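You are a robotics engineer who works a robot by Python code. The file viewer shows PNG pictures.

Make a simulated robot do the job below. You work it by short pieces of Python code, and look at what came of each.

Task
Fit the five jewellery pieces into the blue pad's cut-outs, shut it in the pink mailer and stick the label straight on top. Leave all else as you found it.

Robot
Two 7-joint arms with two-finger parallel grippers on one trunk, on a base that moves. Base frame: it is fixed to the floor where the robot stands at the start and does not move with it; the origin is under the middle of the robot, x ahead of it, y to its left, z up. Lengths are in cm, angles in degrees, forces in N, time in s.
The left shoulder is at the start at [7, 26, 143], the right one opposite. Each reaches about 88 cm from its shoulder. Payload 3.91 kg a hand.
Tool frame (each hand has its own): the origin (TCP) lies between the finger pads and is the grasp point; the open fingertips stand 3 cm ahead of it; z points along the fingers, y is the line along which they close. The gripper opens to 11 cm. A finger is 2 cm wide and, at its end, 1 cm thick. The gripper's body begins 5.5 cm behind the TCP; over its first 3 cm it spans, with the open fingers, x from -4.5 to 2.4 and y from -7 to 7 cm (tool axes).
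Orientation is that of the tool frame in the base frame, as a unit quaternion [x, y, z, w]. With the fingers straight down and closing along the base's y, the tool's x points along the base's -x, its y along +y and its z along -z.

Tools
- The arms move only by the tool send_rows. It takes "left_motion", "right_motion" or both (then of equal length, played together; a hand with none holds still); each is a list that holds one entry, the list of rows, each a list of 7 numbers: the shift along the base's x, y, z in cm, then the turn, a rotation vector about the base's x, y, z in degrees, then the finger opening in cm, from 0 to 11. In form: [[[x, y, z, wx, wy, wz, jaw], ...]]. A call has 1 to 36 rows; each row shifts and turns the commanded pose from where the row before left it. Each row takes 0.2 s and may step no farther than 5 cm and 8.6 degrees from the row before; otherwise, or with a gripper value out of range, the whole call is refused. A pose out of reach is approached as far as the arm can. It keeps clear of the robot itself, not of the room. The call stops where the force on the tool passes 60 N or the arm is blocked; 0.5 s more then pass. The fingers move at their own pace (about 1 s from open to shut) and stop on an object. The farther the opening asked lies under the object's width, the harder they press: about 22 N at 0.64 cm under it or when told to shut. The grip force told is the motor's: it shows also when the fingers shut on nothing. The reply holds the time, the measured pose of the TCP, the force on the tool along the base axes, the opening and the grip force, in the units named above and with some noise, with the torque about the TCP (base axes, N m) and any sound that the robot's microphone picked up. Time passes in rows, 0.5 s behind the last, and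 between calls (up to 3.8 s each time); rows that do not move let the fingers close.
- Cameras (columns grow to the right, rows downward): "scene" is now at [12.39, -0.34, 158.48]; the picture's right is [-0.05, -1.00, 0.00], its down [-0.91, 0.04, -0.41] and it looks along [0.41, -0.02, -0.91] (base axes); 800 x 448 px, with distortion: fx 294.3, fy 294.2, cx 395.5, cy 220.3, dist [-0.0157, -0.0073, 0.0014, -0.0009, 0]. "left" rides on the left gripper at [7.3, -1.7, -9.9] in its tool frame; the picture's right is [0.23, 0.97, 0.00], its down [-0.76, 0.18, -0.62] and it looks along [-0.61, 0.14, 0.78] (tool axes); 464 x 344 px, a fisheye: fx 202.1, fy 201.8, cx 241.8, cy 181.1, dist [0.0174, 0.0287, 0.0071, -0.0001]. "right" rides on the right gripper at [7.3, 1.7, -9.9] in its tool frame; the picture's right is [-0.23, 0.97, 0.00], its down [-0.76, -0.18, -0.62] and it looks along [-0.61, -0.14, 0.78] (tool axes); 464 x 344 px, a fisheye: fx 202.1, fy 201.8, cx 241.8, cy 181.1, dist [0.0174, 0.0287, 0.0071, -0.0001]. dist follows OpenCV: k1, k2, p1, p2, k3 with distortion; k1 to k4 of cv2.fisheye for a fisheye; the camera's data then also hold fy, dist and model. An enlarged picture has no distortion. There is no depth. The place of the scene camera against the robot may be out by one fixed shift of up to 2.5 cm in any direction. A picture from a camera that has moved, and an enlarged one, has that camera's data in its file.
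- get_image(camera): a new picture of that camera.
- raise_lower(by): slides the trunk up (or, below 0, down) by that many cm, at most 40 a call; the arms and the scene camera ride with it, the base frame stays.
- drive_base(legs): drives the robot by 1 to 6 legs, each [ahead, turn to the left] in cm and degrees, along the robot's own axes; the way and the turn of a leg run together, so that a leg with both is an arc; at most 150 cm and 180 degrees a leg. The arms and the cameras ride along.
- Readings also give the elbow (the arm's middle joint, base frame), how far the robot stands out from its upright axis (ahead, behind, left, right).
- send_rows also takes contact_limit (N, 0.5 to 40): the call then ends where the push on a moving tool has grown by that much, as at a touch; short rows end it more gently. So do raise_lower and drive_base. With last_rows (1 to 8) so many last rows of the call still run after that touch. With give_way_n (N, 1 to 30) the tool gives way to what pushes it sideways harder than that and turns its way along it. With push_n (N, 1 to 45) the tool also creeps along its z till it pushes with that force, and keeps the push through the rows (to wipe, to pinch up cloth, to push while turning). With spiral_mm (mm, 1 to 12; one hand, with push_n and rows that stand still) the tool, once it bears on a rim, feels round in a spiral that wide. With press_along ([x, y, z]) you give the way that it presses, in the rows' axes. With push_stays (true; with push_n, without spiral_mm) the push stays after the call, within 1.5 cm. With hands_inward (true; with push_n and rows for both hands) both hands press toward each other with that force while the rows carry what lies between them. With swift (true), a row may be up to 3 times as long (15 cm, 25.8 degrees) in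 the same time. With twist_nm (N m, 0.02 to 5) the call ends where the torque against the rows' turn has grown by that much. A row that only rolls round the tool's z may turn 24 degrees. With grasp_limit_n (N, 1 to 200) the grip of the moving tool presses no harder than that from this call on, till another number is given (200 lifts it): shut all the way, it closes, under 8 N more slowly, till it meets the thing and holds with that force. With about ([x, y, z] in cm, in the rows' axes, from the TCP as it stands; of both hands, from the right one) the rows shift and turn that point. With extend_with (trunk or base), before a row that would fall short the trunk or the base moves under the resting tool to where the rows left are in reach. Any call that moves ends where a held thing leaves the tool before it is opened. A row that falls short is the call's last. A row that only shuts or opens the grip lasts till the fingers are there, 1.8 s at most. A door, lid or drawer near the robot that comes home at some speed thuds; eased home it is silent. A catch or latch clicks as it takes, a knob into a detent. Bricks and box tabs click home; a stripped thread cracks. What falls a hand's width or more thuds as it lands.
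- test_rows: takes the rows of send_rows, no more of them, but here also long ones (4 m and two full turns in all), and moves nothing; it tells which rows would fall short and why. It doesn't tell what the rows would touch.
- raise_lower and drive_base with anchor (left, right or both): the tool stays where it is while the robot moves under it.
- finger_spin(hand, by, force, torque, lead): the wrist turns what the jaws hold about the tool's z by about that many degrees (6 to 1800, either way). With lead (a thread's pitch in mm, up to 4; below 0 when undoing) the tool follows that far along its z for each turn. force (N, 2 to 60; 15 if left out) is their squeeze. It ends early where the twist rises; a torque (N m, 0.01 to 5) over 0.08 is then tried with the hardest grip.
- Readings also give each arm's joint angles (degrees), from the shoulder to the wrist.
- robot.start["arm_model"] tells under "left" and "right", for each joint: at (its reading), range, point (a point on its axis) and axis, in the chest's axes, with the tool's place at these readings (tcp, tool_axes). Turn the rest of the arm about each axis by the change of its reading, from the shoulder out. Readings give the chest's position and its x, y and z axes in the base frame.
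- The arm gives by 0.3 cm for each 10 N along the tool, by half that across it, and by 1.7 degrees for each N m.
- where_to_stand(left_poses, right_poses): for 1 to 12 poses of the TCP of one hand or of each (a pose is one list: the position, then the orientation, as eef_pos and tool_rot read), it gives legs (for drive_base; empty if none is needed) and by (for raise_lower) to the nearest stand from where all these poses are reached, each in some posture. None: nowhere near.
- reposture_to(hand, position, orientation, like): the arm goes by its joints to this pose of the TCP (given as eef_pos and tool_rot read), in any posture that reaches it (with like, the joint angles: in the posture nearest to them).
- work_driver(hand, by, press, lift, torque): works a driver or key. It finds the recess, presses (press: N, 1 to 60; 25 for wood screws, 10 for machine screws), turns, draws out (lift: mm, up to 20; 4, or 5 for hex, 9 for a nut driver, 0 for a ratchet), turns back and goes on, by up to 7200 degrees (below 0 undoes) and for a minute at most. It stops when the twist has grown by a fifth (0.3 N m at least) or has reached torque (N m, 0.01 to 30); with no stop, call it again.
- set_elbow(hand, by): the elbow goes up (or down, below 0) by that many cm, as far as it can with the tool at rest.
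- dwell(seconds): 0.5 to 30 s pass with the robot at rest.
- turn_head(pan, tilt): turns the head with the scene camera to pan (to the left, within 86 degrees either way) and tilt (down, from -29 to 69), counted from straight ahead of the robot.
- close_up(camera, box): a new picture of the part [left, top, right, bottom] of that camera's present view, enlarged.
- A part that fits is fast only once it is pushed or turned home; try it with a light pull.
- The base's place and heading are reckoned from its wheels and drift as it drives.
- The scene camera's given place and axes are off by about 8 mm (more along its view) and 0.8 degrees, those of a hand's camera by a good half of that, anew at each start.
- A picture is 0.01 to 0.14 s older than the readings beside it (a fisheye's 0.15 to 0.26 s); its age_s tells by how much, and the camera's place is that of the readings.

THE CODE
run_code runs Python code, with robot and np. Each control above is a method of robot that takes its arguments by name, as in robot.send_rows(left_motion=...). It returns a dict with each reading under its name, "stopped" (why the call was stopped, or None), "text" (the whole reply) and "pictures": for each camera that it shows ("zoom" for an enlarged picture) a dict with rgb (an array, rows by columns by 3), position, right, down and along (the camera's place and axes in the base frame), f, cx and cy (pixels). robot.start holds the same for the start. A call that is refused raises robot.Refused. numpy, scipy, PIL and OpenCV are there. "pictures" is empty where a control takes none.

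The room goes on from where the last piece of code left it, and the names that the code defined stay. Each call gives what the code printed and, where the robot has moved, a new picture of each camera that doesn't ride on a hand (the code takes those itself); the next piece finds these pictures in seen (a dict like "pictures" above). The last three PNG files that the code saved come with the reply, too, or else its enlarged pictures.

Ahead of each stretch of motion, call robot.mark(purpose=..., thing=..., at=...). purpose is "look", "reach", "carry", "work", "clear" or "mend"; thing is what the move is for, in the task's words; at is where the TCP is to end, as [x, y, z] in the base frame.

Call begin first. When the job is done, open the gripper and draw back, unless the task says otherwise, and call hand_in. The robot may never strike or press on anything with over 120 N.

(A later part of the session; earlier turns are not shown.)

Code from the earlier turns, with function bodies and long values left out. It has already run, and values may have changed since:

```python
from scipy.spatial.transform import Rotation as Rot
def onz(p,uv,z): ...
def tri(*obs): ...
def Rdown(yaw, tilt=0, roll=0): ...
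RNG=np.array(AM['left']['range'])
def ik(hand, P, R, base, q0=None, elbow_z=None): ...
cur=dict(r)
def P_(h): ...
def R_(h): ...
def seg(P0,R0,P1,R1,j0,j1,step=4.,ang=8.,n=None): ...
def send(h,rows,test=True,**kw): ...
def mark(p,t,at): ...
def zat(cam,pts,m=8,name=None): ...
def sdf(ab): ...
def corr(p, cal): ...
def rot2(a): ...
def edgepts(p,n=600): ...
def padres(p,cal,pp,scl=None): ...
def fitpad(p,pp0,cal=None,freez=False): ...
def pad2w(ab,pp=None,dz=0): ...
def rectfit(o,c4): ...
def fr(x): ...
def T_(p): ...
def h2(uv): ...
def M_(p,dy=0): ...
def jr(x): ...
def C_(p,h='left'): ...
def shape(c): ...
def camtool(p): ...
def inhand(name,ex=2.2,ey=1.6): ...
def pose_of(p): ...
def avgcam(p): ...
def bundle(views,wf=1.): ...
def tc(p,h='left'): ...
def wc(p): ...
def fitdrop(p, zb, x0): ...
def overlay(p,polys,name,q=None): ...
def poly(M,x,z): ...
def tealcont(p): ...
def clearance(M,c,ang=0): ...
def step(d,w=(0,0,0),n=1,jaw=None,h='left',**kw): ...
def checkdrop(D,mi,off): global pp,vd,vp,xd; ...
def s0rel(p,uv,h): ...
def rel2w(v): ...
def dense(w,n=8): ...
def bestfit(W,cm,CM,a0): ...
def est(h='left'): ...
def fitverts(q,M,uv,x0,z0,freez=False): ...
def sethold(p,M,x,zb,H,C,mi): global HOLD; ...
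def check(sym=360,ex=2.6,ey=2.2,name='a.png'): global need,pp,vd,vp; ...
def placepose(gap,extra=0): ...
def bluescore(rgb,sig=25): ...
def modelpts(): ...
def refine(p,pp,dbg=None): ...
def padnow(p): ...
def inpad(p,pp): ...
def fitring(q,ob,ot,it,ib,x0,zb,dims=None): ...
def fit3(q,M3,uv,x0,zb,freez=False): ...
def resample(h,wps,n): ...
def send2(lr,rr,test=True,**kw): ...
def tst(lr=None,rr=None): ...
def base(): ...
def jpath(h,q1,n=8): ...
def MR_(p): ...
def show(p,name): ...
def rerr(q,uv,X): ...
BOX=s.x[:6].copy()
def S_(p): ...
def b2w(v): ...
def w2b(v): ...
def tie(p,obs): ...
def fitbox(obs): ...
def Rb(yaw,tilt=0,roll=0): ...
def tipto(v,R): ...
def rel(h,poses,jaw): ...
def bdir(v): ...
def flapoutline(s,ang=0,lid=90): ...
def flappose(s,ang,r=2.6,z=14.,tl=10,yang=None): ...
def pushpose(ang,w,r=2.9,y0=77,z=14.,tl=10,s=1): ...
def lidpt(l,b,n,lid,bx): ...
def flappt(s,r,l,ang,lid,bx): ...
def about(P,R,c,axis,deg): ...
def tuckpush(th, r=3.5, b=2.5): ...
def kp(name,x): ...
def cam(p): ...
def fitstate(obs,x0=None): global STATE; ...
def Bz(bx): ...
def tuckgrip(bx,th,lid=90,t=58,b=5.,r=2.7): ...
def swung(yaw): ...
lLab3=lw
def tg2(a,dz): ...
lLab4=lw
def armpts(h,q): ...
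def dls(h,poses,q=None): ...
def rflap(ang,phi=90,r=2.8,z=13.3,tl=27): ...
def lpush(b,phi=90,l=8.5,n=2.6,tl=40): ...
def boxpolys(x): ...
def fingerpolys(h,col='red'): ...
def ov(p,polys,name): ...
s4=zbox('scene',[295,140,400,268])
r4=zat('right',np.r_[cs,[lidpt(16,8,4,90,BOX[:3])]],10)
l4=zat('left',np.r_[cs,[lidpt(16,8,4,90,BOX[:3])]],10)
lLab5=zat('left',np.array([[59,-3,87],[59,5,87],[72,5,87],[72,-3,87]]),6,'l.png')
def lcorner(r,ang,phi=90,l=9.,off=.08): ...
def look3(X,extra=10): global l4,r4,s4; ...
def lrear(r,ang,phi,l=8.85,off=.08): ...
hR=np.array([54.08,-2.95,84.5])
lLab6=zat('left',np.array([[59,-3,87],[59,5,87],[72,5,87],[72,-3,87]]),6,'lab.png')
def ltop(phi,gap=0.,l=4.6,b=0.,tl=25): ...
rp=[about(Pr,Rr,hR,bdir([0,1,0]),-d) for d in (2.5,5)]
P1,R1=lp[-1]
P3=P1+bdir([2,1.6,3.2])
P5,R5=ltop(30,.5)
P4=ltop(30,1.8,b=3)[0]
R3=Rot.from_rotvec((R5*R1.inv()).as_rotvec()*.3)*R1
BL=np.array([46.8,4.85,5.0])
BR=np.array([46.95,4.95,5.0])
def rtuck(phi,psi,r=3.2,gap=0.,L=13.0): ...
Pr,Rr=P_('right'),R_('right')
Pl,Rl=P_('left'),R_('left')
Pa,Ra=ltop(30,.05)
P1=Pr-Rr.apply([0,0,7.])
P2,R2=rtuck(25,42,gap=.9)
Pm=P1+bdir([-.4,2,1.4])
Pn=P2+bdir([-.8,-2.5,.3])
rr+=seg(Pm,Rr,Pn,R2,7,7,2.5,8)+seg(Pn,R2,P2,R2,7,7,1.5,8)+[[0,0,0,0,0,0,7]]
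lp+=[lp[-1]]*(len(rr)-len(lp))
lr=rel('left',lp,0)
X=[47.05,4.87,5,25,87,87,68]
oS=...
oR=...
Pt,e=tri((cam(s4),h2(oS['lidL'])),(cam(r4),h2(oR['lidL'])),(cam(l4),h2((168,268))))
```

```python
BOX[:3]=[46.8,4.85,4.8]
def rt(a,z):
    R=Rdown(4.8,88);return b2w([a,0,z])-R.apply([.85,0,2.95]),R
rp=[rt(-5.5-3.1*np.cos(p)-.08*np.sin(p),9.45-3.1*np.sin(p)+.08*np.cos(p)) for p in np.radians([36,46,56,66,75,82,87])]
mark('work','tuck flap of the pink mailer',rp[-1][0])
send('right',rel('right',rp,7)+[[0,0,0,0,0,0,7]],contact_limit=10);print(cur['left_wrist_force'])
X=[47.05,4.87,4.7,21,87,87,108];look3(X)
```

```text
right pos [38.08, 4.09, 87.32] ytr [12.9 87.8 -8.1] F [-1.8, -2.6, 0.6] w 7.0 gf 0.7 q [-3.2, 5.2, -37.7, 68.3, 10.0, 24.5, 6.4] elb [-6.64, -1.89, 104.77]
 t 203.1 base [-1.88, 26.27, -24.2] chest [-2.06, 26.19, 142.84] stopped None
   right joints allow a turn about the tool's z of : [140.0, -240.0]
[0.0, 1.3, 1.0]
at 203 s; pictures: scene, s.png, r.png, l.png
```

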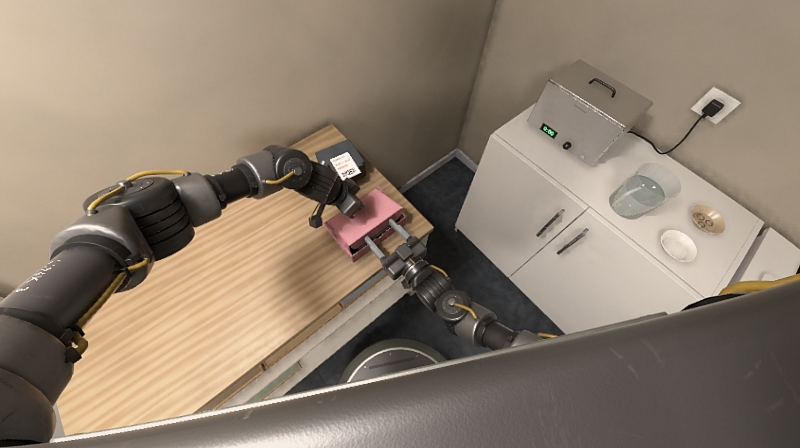

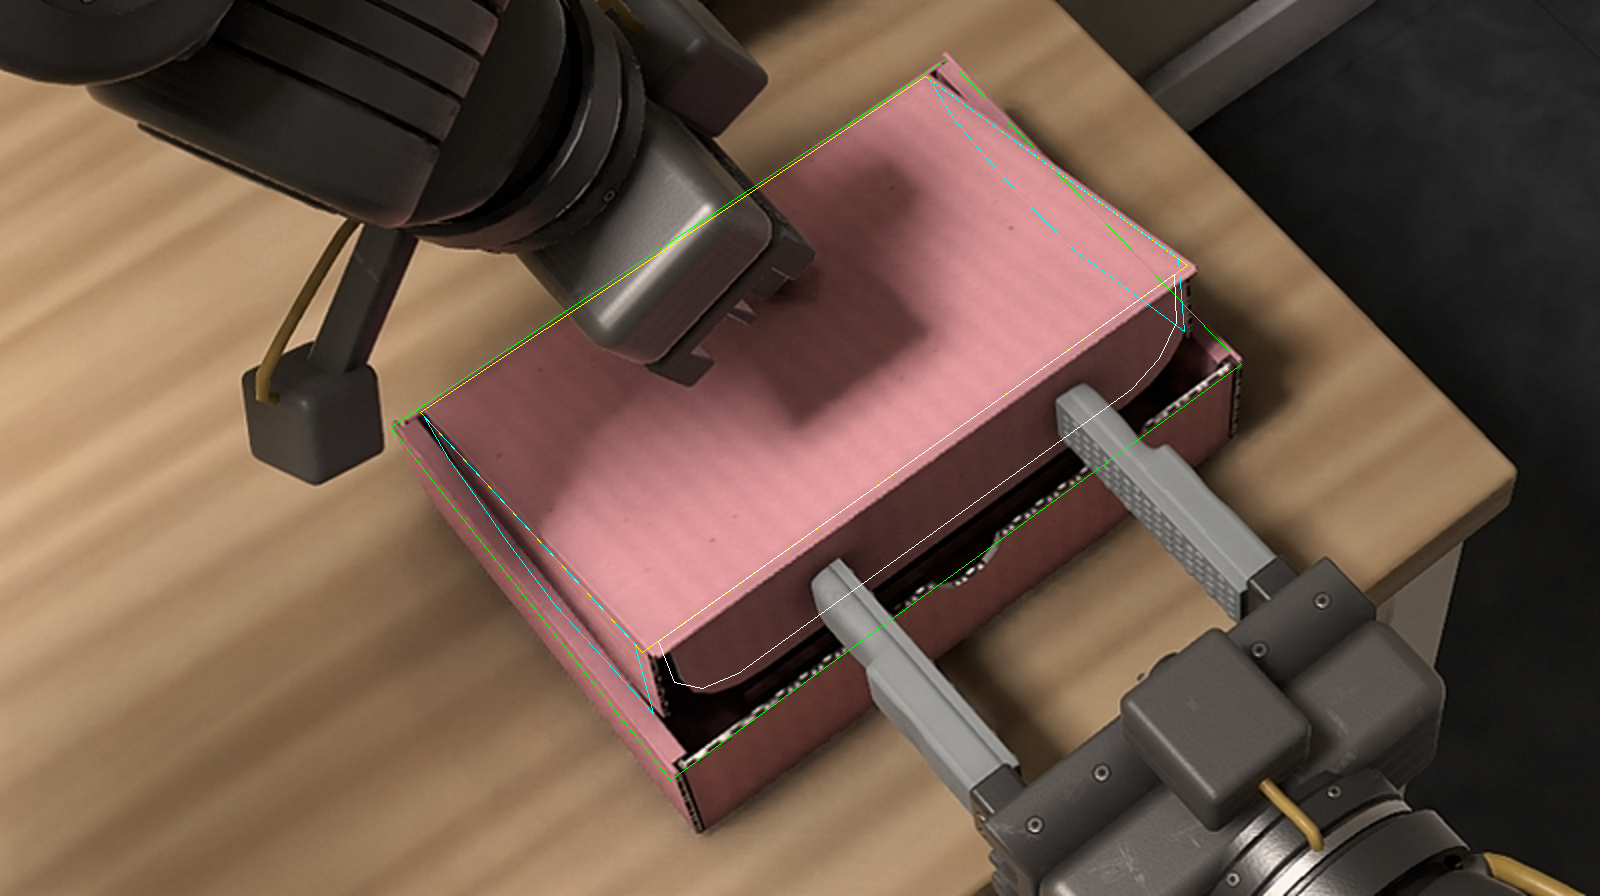

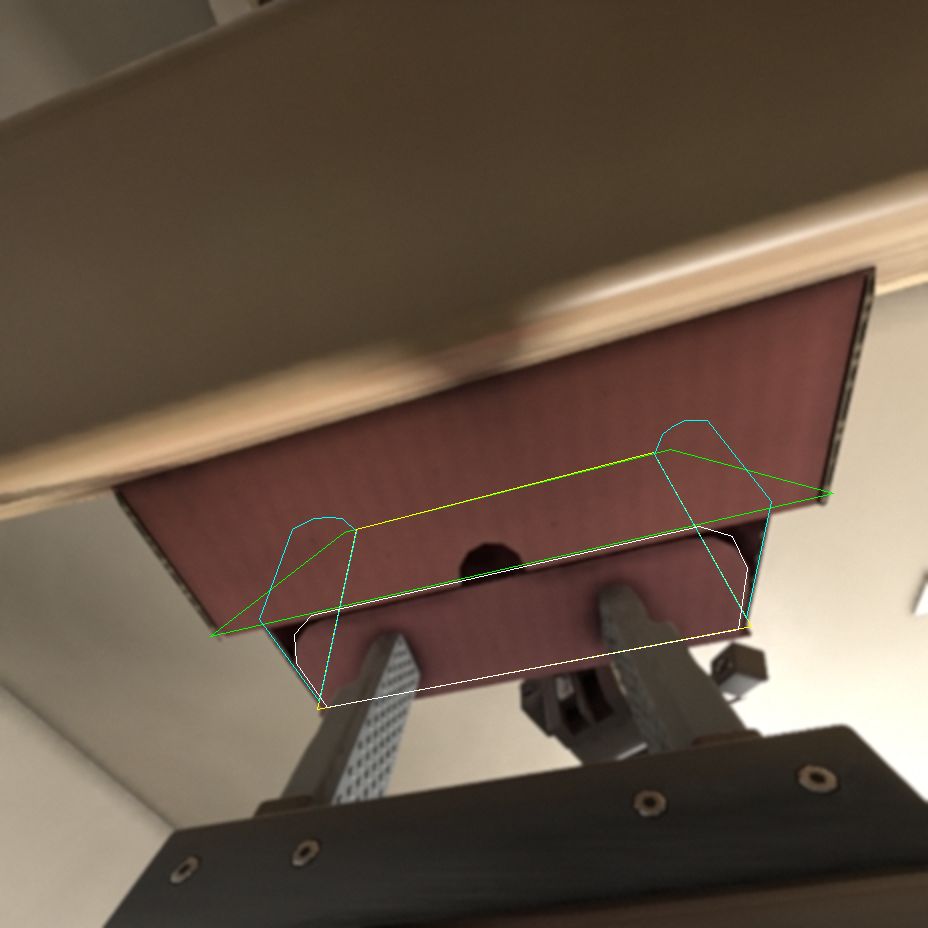

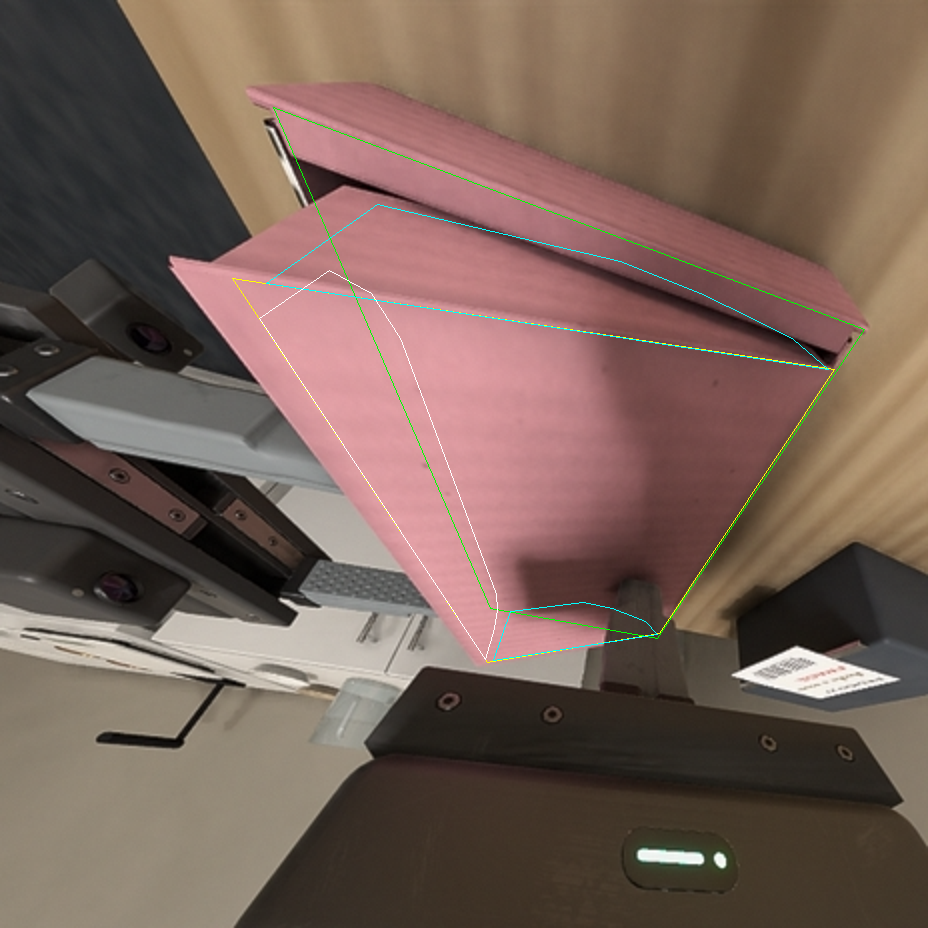

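```python
print(w2b(P_('right')+R_('right').apply([.85,0,2.95])))
Pl,Rl=P_('left'),R_('left');Pr,Rr=P_('right'),R_('right');P1,R1=rt(-5.98,5.2)
lp=[(Pl+t*bdir([-.17,0,-.55]),Rl) for t in(1/3,2/3,1,1)];rp=[(Pr+t*(P1-Pr),R1) for t in(1/3,2/3,1,1)]
mark('work','lid of the pink mailer',lp[-1][0])
send2(rel('left',lp,0),rel('right',rp,7),contact_limit=15)
X=[47.1,4.87,4.7,15,87,87,103];look3(X)
```

```text
[-5.84 -0.03  6.36]
left pos [50.04, 5.55, 89.04] ytr [-84.7  25.   -0.2] F [2.1, 0.3, 2.4] w 0.0 gf 5.9 q [56.8, 11.2, -91.4, 63.7, -41.6, -17.4, 67.6] elb [45.58, 38.24, 122.38]
right pos [37.71, 4.12, 86.14] ytr [-0.4 88.3  5. ] F [-3.1, -1.5, 0.5] w 6.99 gf 0.1 q [-2.6, 4.1, -37.4, 64.3, 10.0, 27.9, 6.8] elb [-6.09, -1.3, 104.95]
 t 204.2 base [-1.88, 26.27, -24.2] chest [-2.09, 26.19, 142.84] stopped None
   left joints allow a turn about the tool's z of : [280.0, -180.0]
   right joints allow a turn about the tool's z of : [140.0, -250.0]
at 204 s; pictures: scene, s.png, r.png, l.png
```

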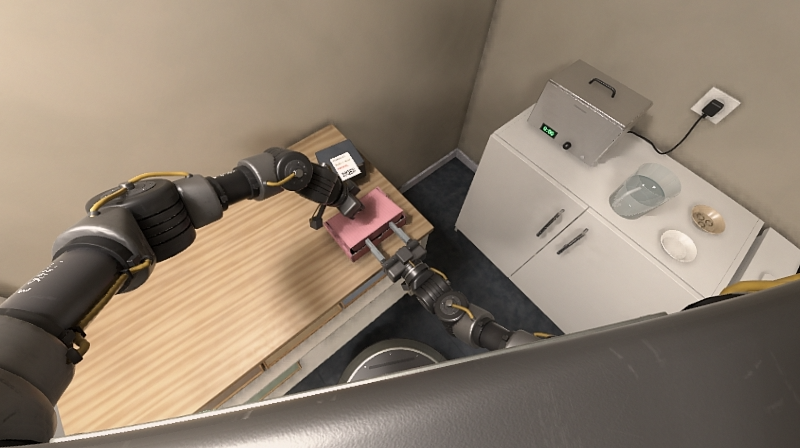

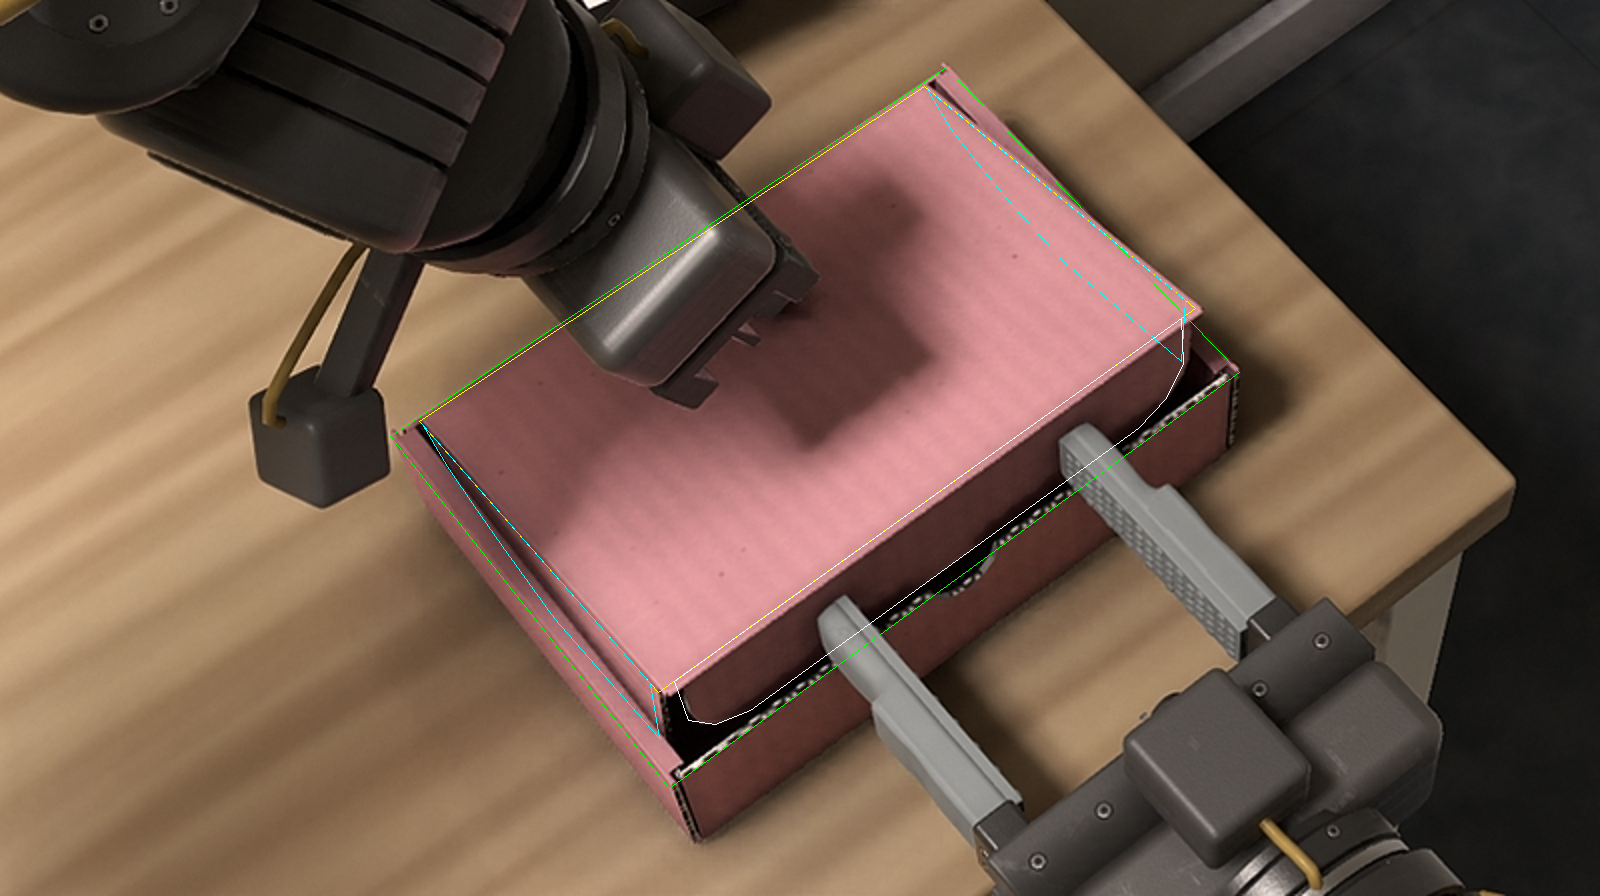

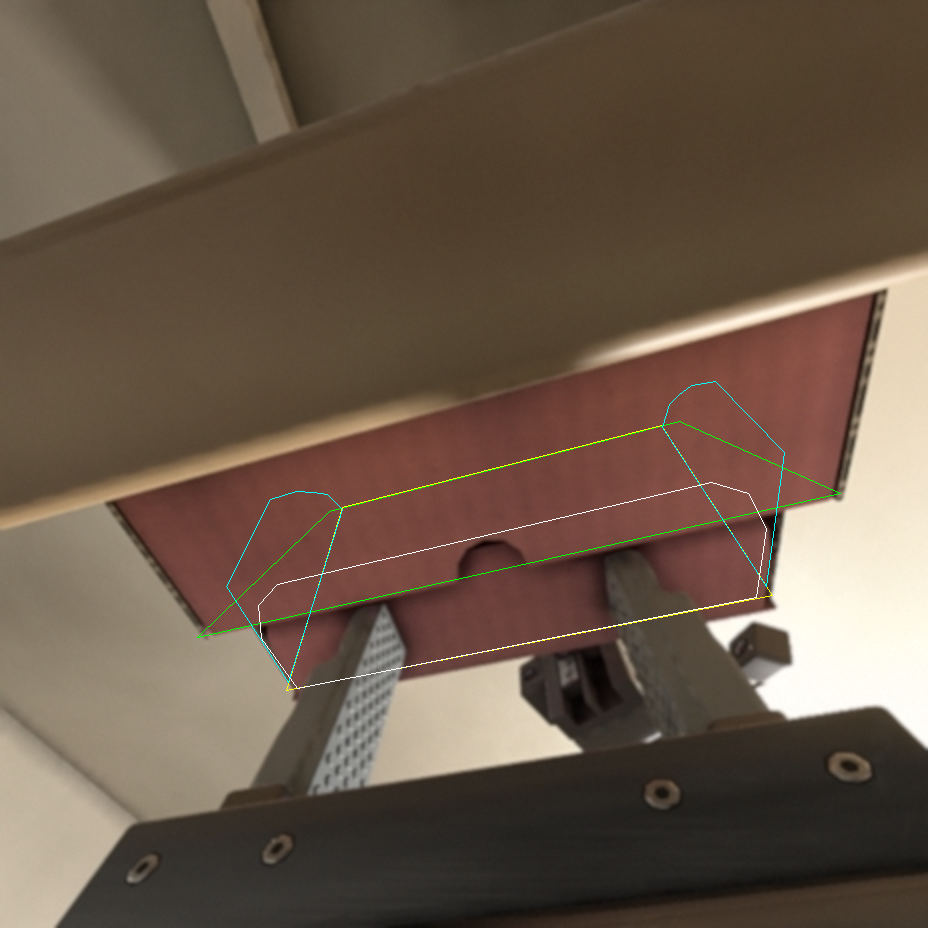

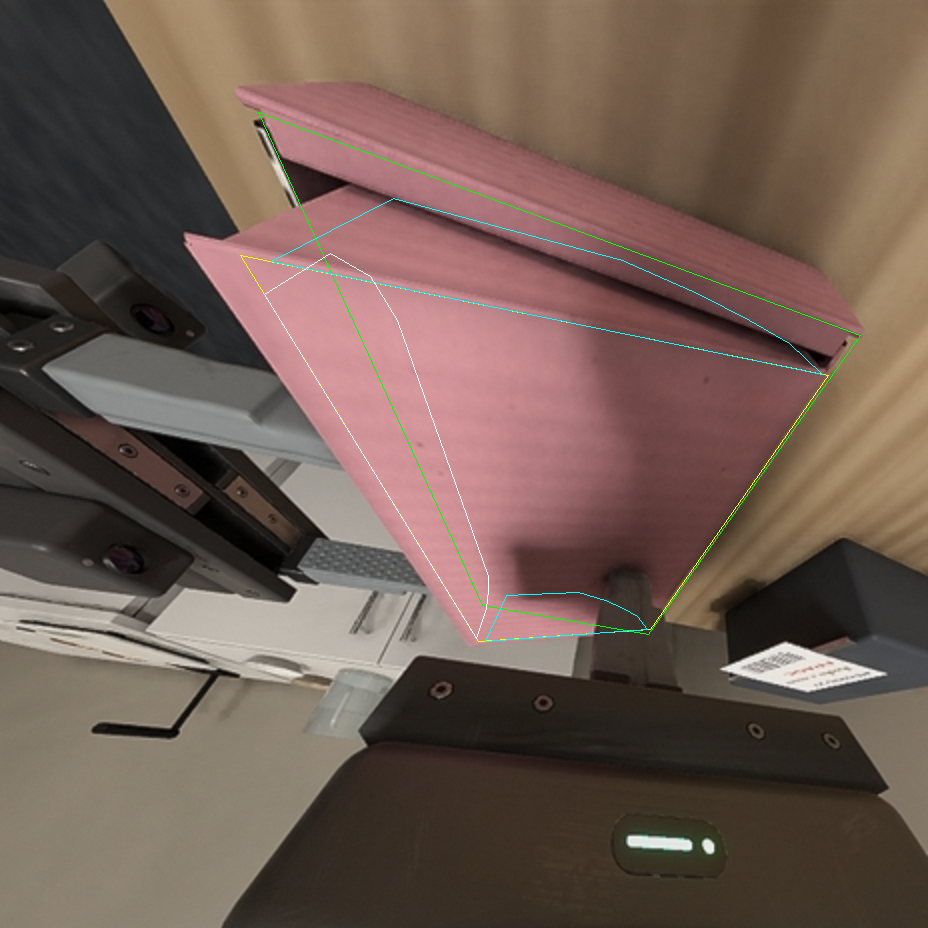

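```python
Pl,Rl=P_('left'),R_('left');Pr,Rr=P_('right'),R_('right')
dl=[(-.04,-.2),(-.08,-.4),(-.1,-.6),(-.12,-.8),(-.14,-1.0),(-.15,-1.2),(-.15,-1.35),(-.15,-1.5),(-.15,-1.62),(-.15,-1.74)]
dr=[(-.1,-.1),(-.3,-.15),(-.8,-.1),(-1.3,0),(-1.8,.1),(-2.2,.3),(-2.6,.5),(-3,.7),(-3.4,.9),(-3.8,1.1)]
lp=[(Pl+bdir([a,0,z]),Rl) for a,z in dl];rp=[(Pr+bdir([a,0,z]),Rr) for a,z in dr]
mark('work','lid of the pink mailer',lp[-1][0])
send2(rel('left',lp,0),rel('right',rp,7),contact_limit=14)
X=[47.05,4.87,4.7,0,87,87,90];look3(X)
```

```text
left pos [49.81, 5.45, 87.95] ytr [-84.7  25.2  -0.2] F [1.7, -0.6, 2.9] w 0.0 gf 5.2 q [55.7, 10.3, -91.6, 61.4, -40.3, -16.7, 66.0] elb [44.81, 37.84, 121.41]
right pos [34.21, 3.85, 87.21] ytr [-0.3 88.3  5.1] F [-0.4, 0.4, 0.3] w 6.98 gf 0.1 q [-7.8, 7.9, -37.5, 72.8, 10.4, 25.7, 6.4] elb [-10.01, -2.16, 105.38]
 t 207.2 base [-1.88, 26.27, -24.2] chest [-2.08, 26.23, 142.83] stopped stopped in row 10 (left hand): the force on the tool changed by as much as was asked; the commanded pose now lies on the row's line, as far along as the tool got
   left joints allow a turn about the tool's z of : [280.0, -190.0]
   right joints allow a turn about the tool's z of : [160.0, -230.0]
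   stopped in row 10 (left hand) : the force on the tool changed by as much as was asked; the commanded pose now lies on the row's line, as far along as the tool got
at 207 s; pictures: scene, s.png, r.png, l.png
```

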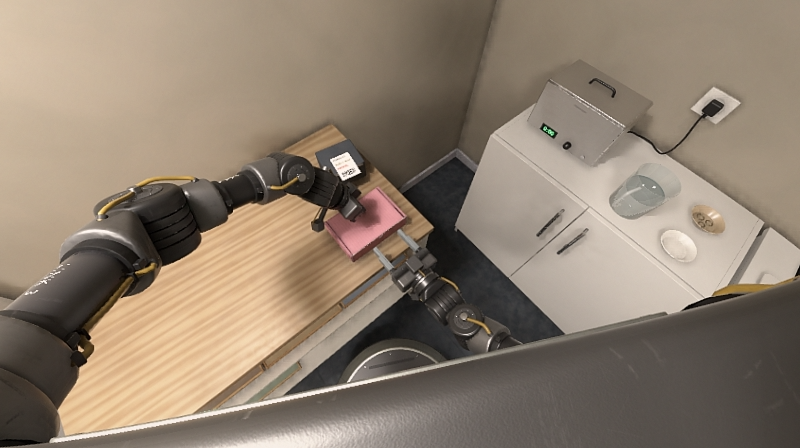

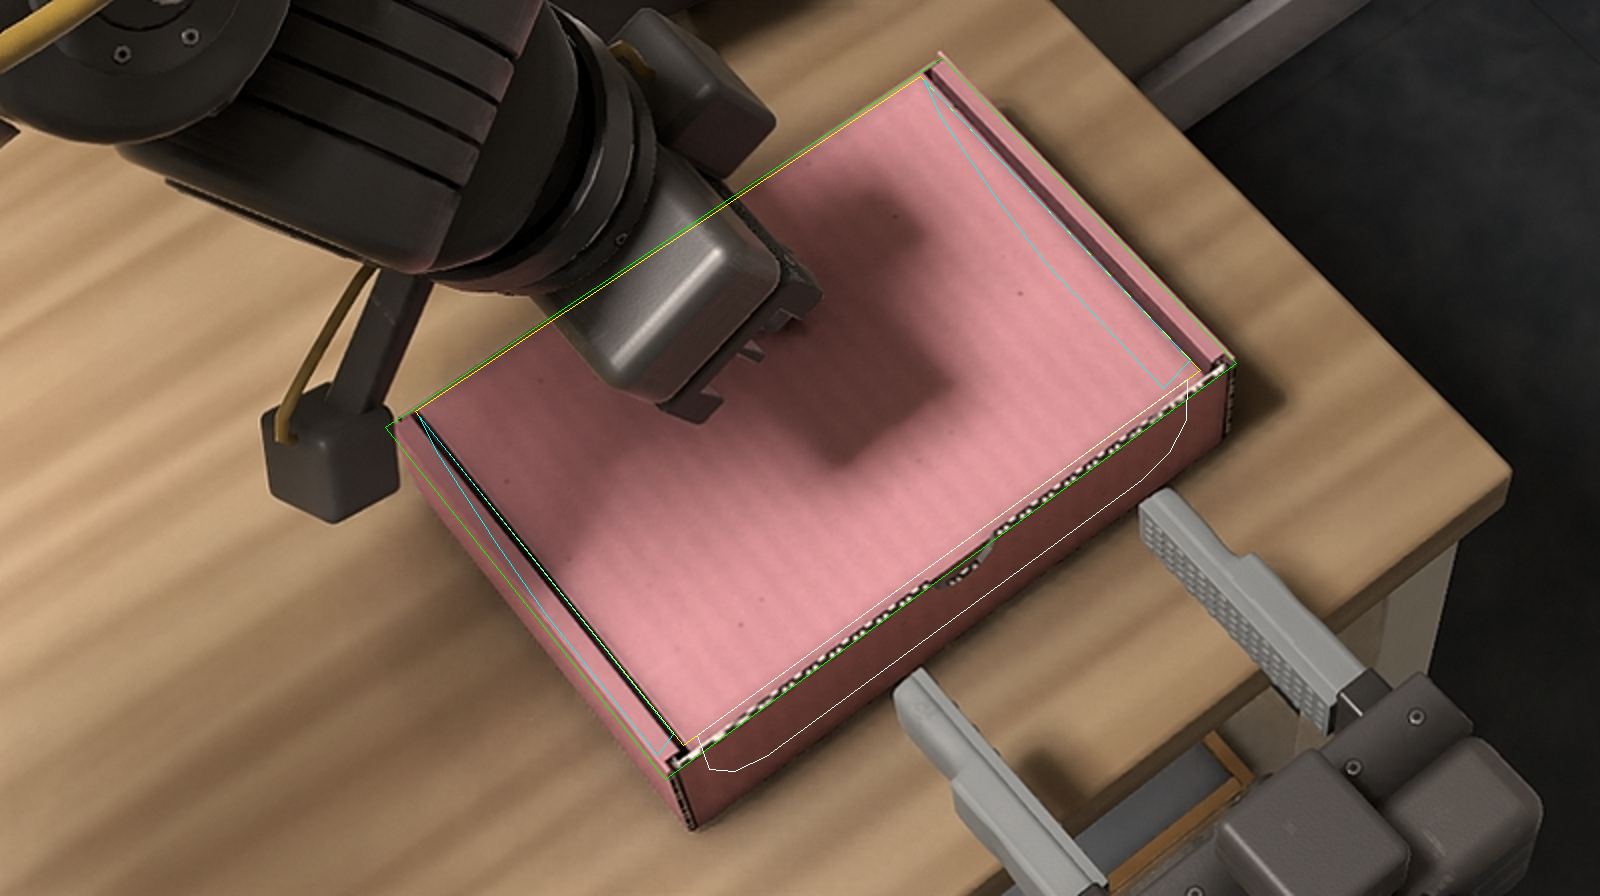

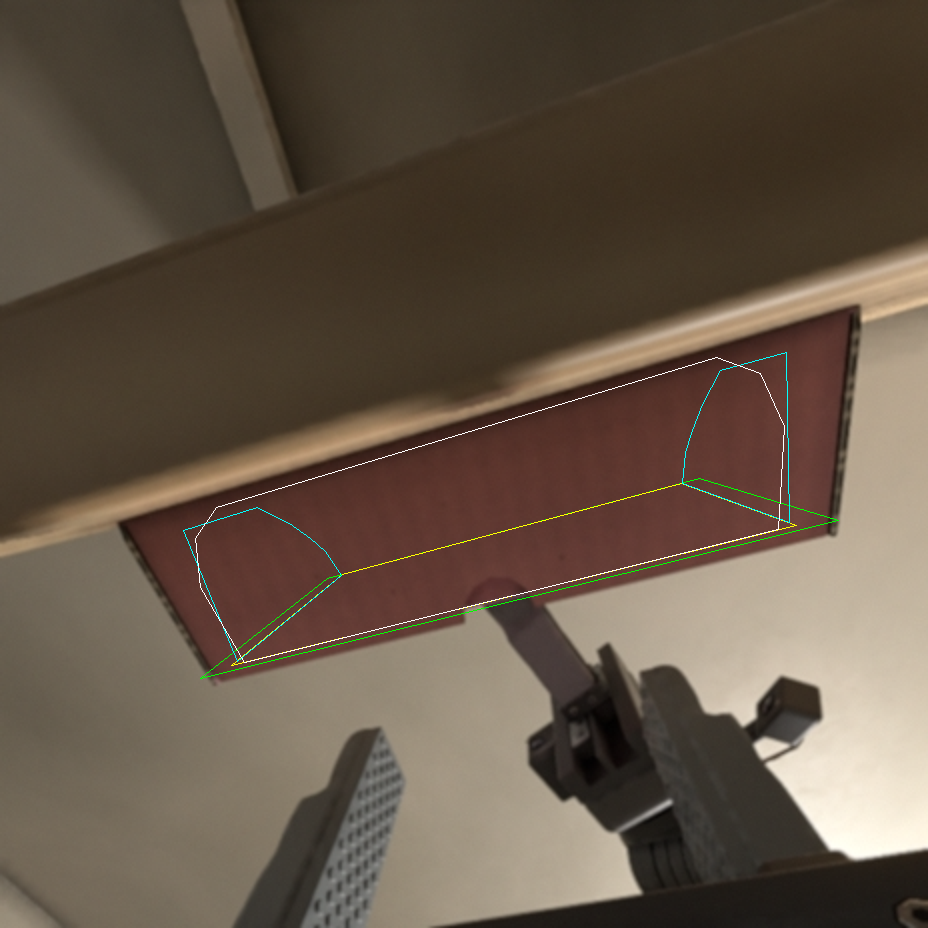

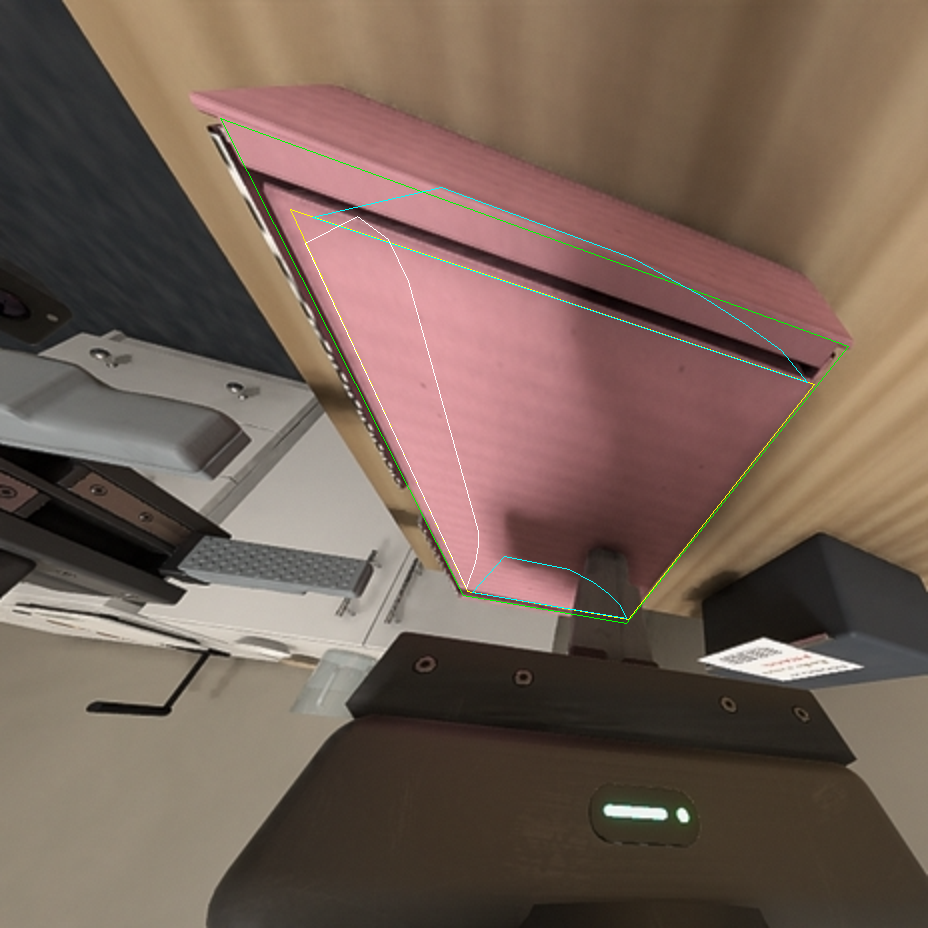

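```python
zlid=(P_('left')+R_('left').apply([.85,-.85,2.95]))[2];print('finger corner z',zlid)
lb=np.array([[59,-3,87],[59,5,87],[72,5,87],[72,-3,87]])
sLab=zat('scene',np.r_[lb,[[76,8,87],[76,-6,87],[63,8,80]]],2);show(sLab,'s.png');lLab8=zat('left',lb,6,'l.png');show(lLab6,'l6.png')
```

```text
finger corner z 84.9210607922152
at 207 s; pictures: s.png, l.png, l6.png
```

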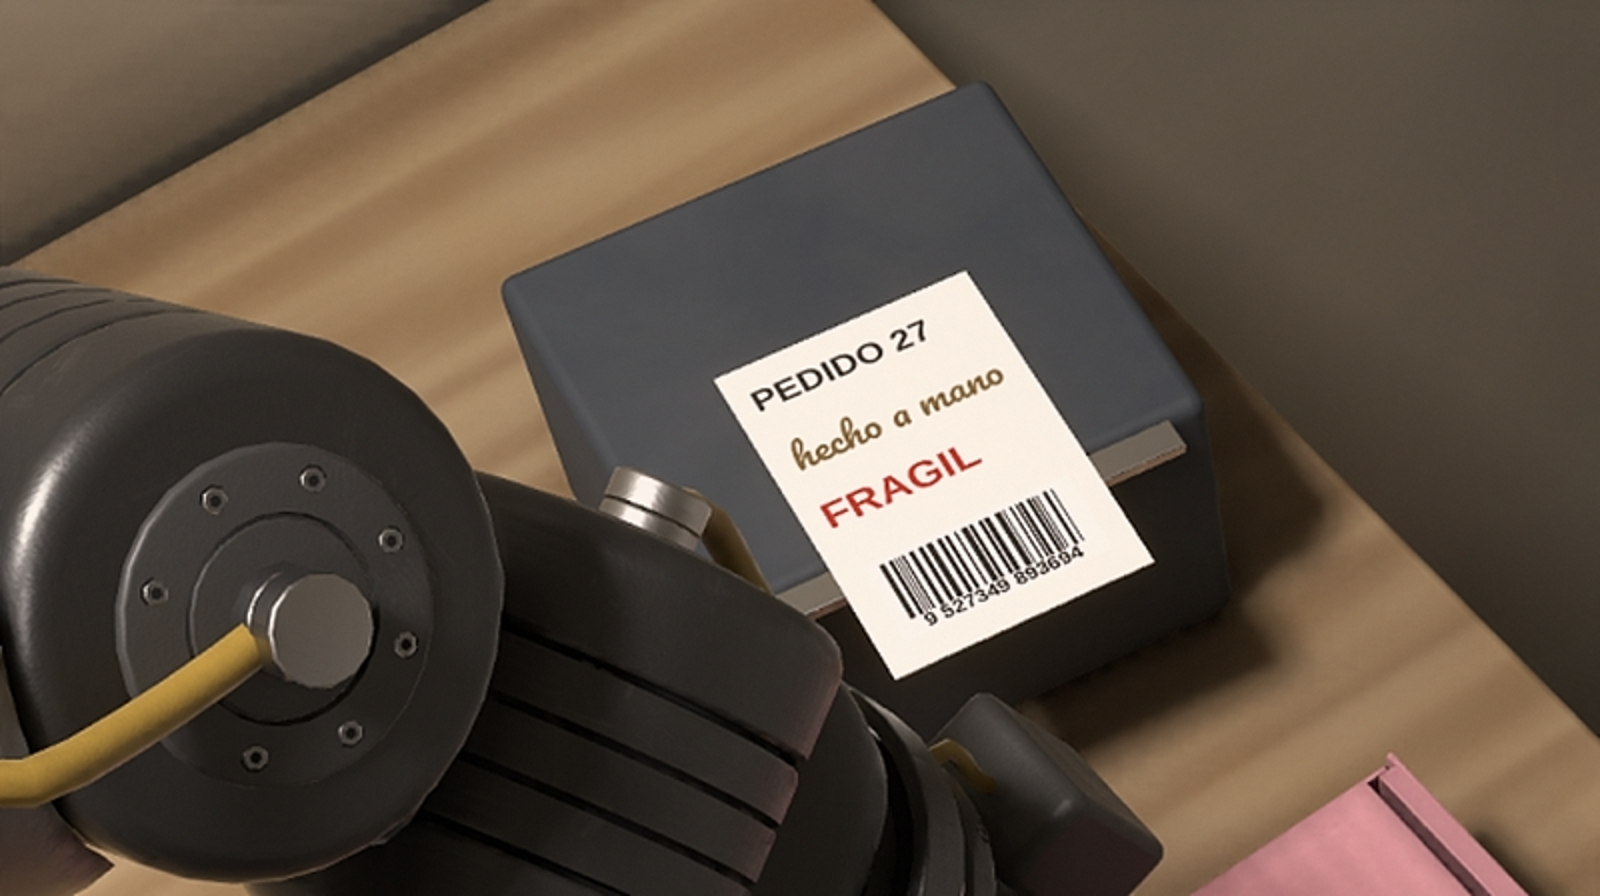

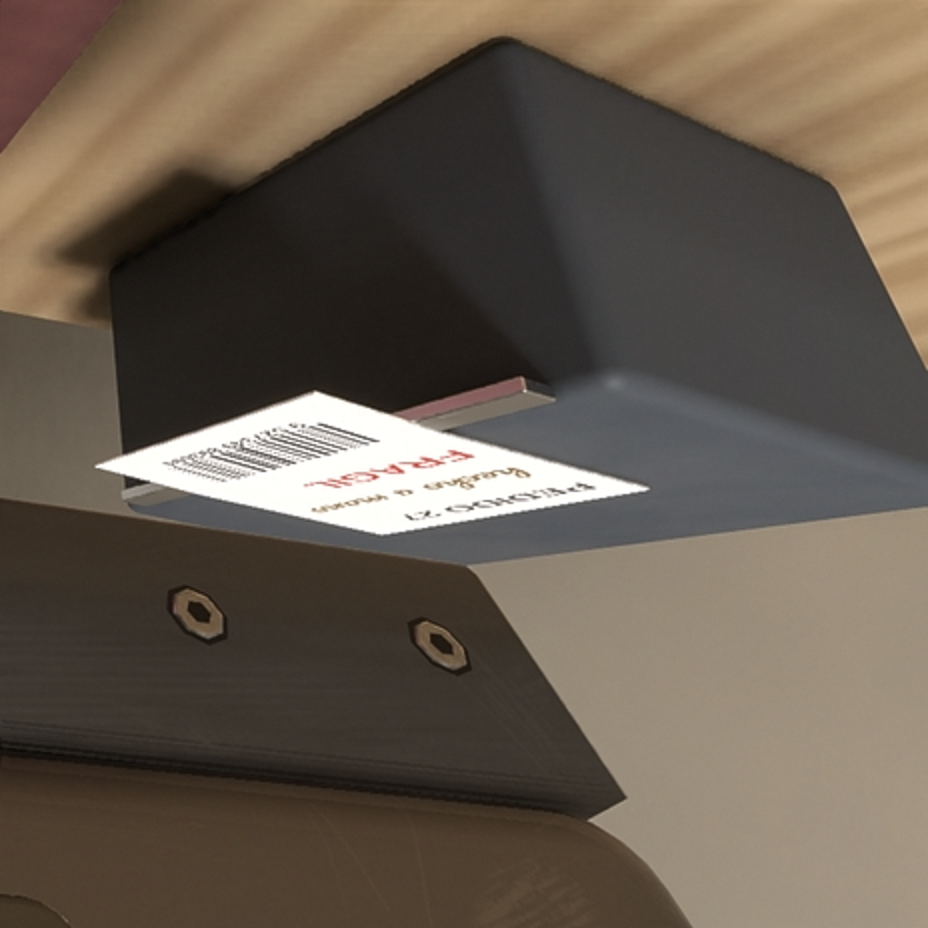

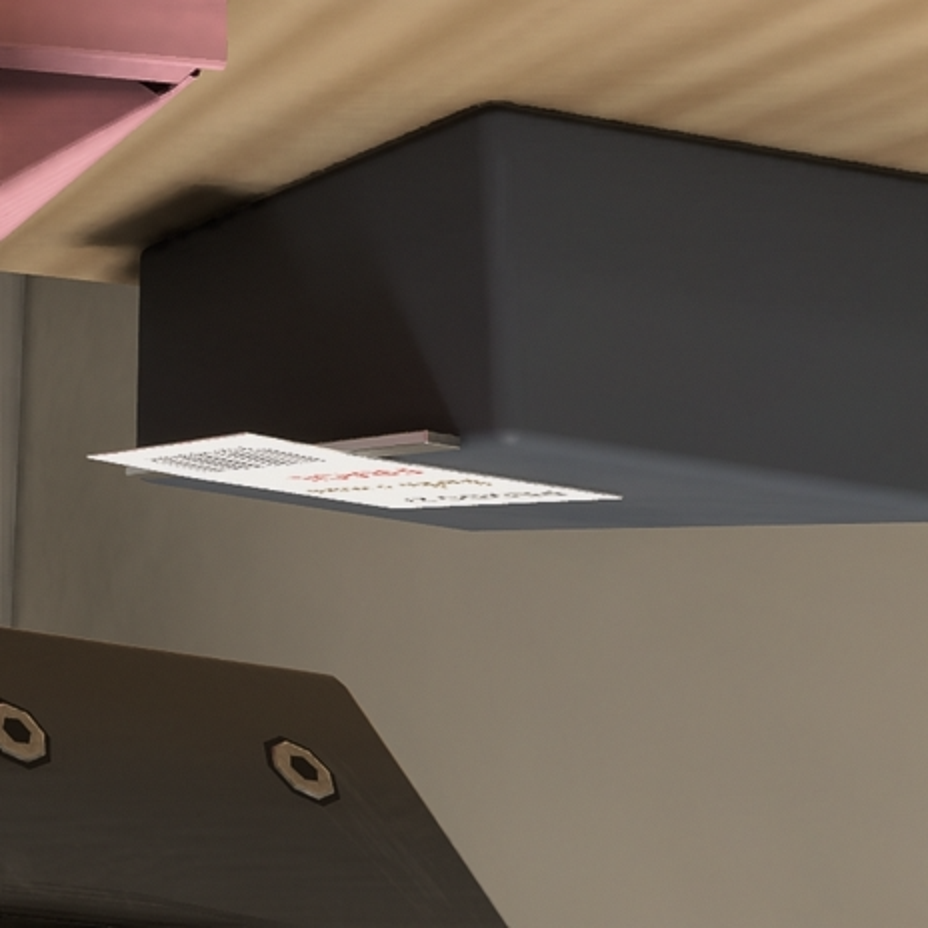

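```python
LO={'FL':[(sLab,(896,680)),(lLab8,(315,391)),(lLab6,(247,432)),(lLab5,(271,426)),(lLab3,(433,187)),(lLab4,(163,376))],
'FR':[(sLab,(1155,562)),(lLab8,(94,466)),(lLab6,(86,457)),(lLab3,(419,308)),(lLab4,(231,463))],
'BR':[(sLab,(966,270)),(lLab8,(381,535)),(lLab6,(391,508)),(lLab5,(470,582)),(lLab3,(588,165)),(lLab4,(215,238))],
'BL':[(sLab,(713,379)),(lLab8,(651,490)),(lLab6,(623,497)),(lLab5,(670,540)),(lLab3,(624,28)),(lLab4,(142,86))],
'lipL':[(lLab8,(526,391)),(lLab6,(428,442)),(lLab5,(451,435))],
'lipR':[(sLab,(1186,446)),(lLab8,(122,499)),(lLab6,(127,474)),(lLab5,(172,527))]}
LC={}
for k,o in LO.items():
    Pt,e=tri(*[(cam(p),h2(uv)) for p,uv in o]);LC[k]=Pt;print(k,Pt,np.round(e,2))
    Pt,e=tri(*[(cam(p),h2(uv)) for p,uv in o if p is not sLab]);print('   left only',Pt,np.round(e,2))
C4=np.array([LC[k] for k in('FL','FR','BR','BL')])
print([np.linalg.norm(C4[i]-C4[(i+1)%4]) for i in range(4)])
Cs=onz(cam(sLab),h2([LO[k][0][1] for k in('FL','FR','BR','BL')]),C4[:,2].mean());print(Cs,[np.linalg.norm(Cs[i]-Cs[(i+1)%4]) for i in range(4)])
for C in(C4,Cs):
    d=C[3]-C[0]+C[2]-C[1];e=C[0]-C[1]+C[3]-C[2];print(np.degrees(np.arctan2(d[1],d[0])),np.degrees(np.arctan2(e[1],e[0]))-90)
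print('disp top',onz(cam(sLab),h2([(503,280),(985,80),(1203,405)]),87))
```

```text
FL [60.31  4.03 87.32] [0.18 0.05 0.07 0.16 0.08 0.02]
   left only [60.11  4.31 87.4 ] [0.05 0.04 0.11 0.01 0.05]
FR [59.8  -2.   87.39] [0.18 0.02 0.09 0.14 0.05]
   left only [59.63 -1.71 87.45] [0.06 0.06 0.08 0.07]
BR [69.01 -2.77 87.52] [0.15 0.07 0.27 0.34 0.58 0.11]
   left only [68.91 -2.67 87.53] [0.08 0.25 0.3  0.62 0.07]
BL [69.37  3.29 87.48] [0.26 0.1  0.1  0.19 0.12 0.04]
   left only [68.96  3.65 87.58] [0.09 0.05 0.12 0.02 0.05]
lipL [62.57  6.16 87.48] [0.08 0.05 0.12]
   left only [62.57  6.16 87.48] [0.08 0.05 0.12]
lipR [62.07 -4.18 87.37] [0.19 0.02 0.07 0.23]
   left only [61.7  -3.6  87.48] [0.09 0.05 0.13]
[np.float64(6.04693800622893), np.float64(9.238693645720394), np.float64(6.066912320592979), np.float64(9.093031269123811)]
[[60.46  4.03 87.43]
 [59.99 -2.   87.43]
 [69.27 -2.77 87.43]
 [69.75  3.31 87.43]] [np.float64(6.044162555950057), np.float64(9.313731387113473), np.float64(6.092101790835261), np.float64(9.321933827082837)]
-4.719922027283847 -4.134609546093188
-4.599247993624884 -4.482249461305216
disp top [[75.3   5.69 87.  ]
 [74.3  -6.11 87.  ]
 [63.35 -5.21 87.  ]]
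at 207 s; pictures: none, as the robot has not moved
```

```python
def Rside(hd,p):
    c,s=np.cos(np.radians(p)),np.sin(np.radians(p))
    return Rot.from_euler('z',hd,degrees=True)*Rot.from_matrix(np.array([[1,0,0],[0,-s,c],[0,-c,-s]]).T)
HL=-4.6;FL0=np.array([60.15,4.25,87.4]);Rl0=Rot.from_euler('z',HL,degrees=True)
def lgrasp(ins,p=5,dz=0.,u=.75):
    R=Rside(HL,p);return FL0+Rl0.apply([u,-ins,dz])-R.apply([0,0,3]),R
BOX[:3]=[46.85,4.8,4.7]
Rp=Rside(4.7,28);Pp=b2w([-3.85,-3+4.2*np.cos(np.radians(28)),4.6+4.2*np.sin(np.radians(28))])-Rp.apply([0,0,3])
Pl,Rl=P_('left'),R_('left');Pg,Rg=lgrasp(-2.5)
mid=lambda t:(Pl+t*(Pg-Pl)+[0,2*np.sin(np.pi*t),5*np.sin(np.pi*t)],Rot.from_rotvec((Rg*Rl.inv()).as_rotvec()*t)*Rl)
for t in(.2,.4,.5,.6):
    print(t,mid(t)[0],[(q.round(0),round(e,1)) for q,e in dls('left',[mid(s) for s in np.linspace(0,t,5)])][-1])
for cz in(133,129,126,122):
    b=(-1.88,26.27,-24.2,cz);print('chest',cz);q=np.array([45,20,-90,70,10,0,0.])
    for nm,(P,R) in(('mid',mid(.5)),('pre',lgrasp(-2.5)),('grasp',lgrasp(1.8)),('lift',lgrasp(1.8,12,3)),('place',(Pp,Rp))):
        q,e,el=ik('left',P,R,b,q);print('  ',nm,q.round(0),round(e,2),el)
    q=np.array(cur['right_joint angles'])
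    for nm,v,R in(('stby',[-11,-7,9],Rb(15,55)),('pin',[0,-2.5,4.7],Rb(20,45)),('far',[4,2,4.7],Rb(10,30))):
        q,e,el=ik('right',tipto(v,R),R,b,q);print('   R',nm,q.round(0),round(e,2),el)
print(RNG)
```

```text
0.2 [52.12  7.47 90.83] (array([ 56.,  21., -97.,  76., -22., -21.,  48.]), np.float64(0.0))
0.4 [54.42  9.04 92.59] (array([  56.,   27., -105.,   79.,   -1.,  -14.,   27.]), np.float64(0.0))
0.5 [55.57  9.56 92.81] (array([  56.,   27., -109.,   75.,    9.,   -6.,   18.]), np.float64(0.0))
0.6 [56.73  9.88 92.53] (array([  54.,   26., -112.,   68.,   18.,    3.,   10.]), np.float64(0.0))
chest 133
   mid [ 56.  35. -89.  93.  -9. -16.  14.] 0.0 [ 47.67  53.63 114.52]
   pre [ 48.  18. -89.  35.  14.  54. -29.] 0.0 [ 43.64  43.85 108.13]
   grasp [ 48.  10. -88.  25.  12.  56. -30.] 0.0 [ 42.48  38.71 108.04]
   lift [ 55.  21. -93.  50.   6.  38. -29.] 0.0 [ 46.56  44.55 111.84]
   place [  48.   31. -100.   98.    6.  -16.  -36.] 0.0 [ 44.94  52.47 110.09]
   R stby [  7.  35. -37. 117. -26. -37.  41.] 0.0 [ -8.52 -21.32 101.46]
   R pin [ 24.  18. -43.  93. -39. -42.  43.] 0.0 [  5.61 -16.15 100.58]
   R far [ 30.   1. -39.  81. -49. -66.  52.] 0.0 [ 13.63  -7.53 101.43]
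chest 129
   mid [ 59.  37. -88.  98. -14. -19.  18.] 0.0 [ 48.69  54.31 112.73]
   pre [ 52.  25. -93.  50.  16.  45. -25.] 0.0 [ 45.86  47.61 106.69]
   grasp [ 52.  19. -93.  44.  15.  45. -25.] 0.0 [ 45.35  43.59 106.28]
   lift [ 60.  25. -98.  60.   8.  32. -25.] 0.0 [ 48.36  46.67 110.62]
   place [  55.   33. -104.  105.    6.  -20.  -31.] 0.0 [ 47.12  52.49 109.25]
   R stby [ 12.  38. -39. 123. -31. -41.  51.] 0.0 [ -6.92 -23.82  99.19]
   R pin [ 29.  20. -45.  99. -46. -44.  54.] 0.0 [  7.29 -18.34  98.43]
   R far [ 37.   1. -41.  84. -67. -65.  74.] 0.0 [ 16.66  -9.36 100.06]
chest 126
   mid [ 62.  38. -88. 102. -17. -20.  22.] 0.0 [ 49.41  54.67 111.49]
   pre [ 54.  28. -94.  58.  15.  40. -24.] 0.0 [ 47.07  49.56 105.6 ]
   grasp [ 55.  23. -94.  54.  14.  39. -24.] 0.0 [ 46.82  45.74 105.12]
   lift [ 62.  28. -98.  66.   7.  29. -23.] 0.0 [ 49.32  47.98 109.48]
   place [  58.   34. -104.  109.    4.  -23.  -28.] 0.0 [ 48.15  52.76 108.1 ]
   R stby [ 18.  40. -42. 127. -35. -43.  60.] 0.0 [ -5.17 -25.97  98.03]
   R pin [ 34.  22. -48. 103. -51. -45.  64.] 0.0 [  9.01 -20.23  97.47]
   R far [ 46.   4. -50.  86. -77. -59.  93.] 0.0 [ 19.74 -12.14 100.91]
chest 122
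   mid [ 67.  39. -87. 106. -22. -22.  28.] 0.0 [ 50.31  54.94 110.01]
   pre [ 58.  32. -94.  67.  12.  35. -24.] 0.0 [ 48.26  51.6  103.98]
   grasp [ 59.  27. -94.  63.  12.  34. -24.] 0.0 [ 48.26  47.87 103.45]
   lift [ 66.  30. -97.  73.   4.  25. -22.] 0.0 [ 50.26  49.44 107.76]
   place [  63.   35. -103.  115.   -0.  -27.  -24.] 0.0 [ 49.29  53.07 106.5 ]
   R stby [ 28.  44. -47. 133. -42. -46.  75.] 0.0 [ -2.13 -28.97  97.42]
   R pin [ 43.  24. -54. 107. -56. -44.  79.] 0.0 [ 11.67 -22.81  97.17]
   R far [ 56.   6. -60.  90. -82. -50. 110.] 0.0 [ 22.88 -14.7  102.25]
[[ -66.  170.]
 [ -23.  147.]
 [-147.  147.]
 [   2.  144.]
 [ -84.   84.]
 [-115.  115.]
 [-172.  172.]]
at 207 s; pictures: none, as the robot has not moved
```

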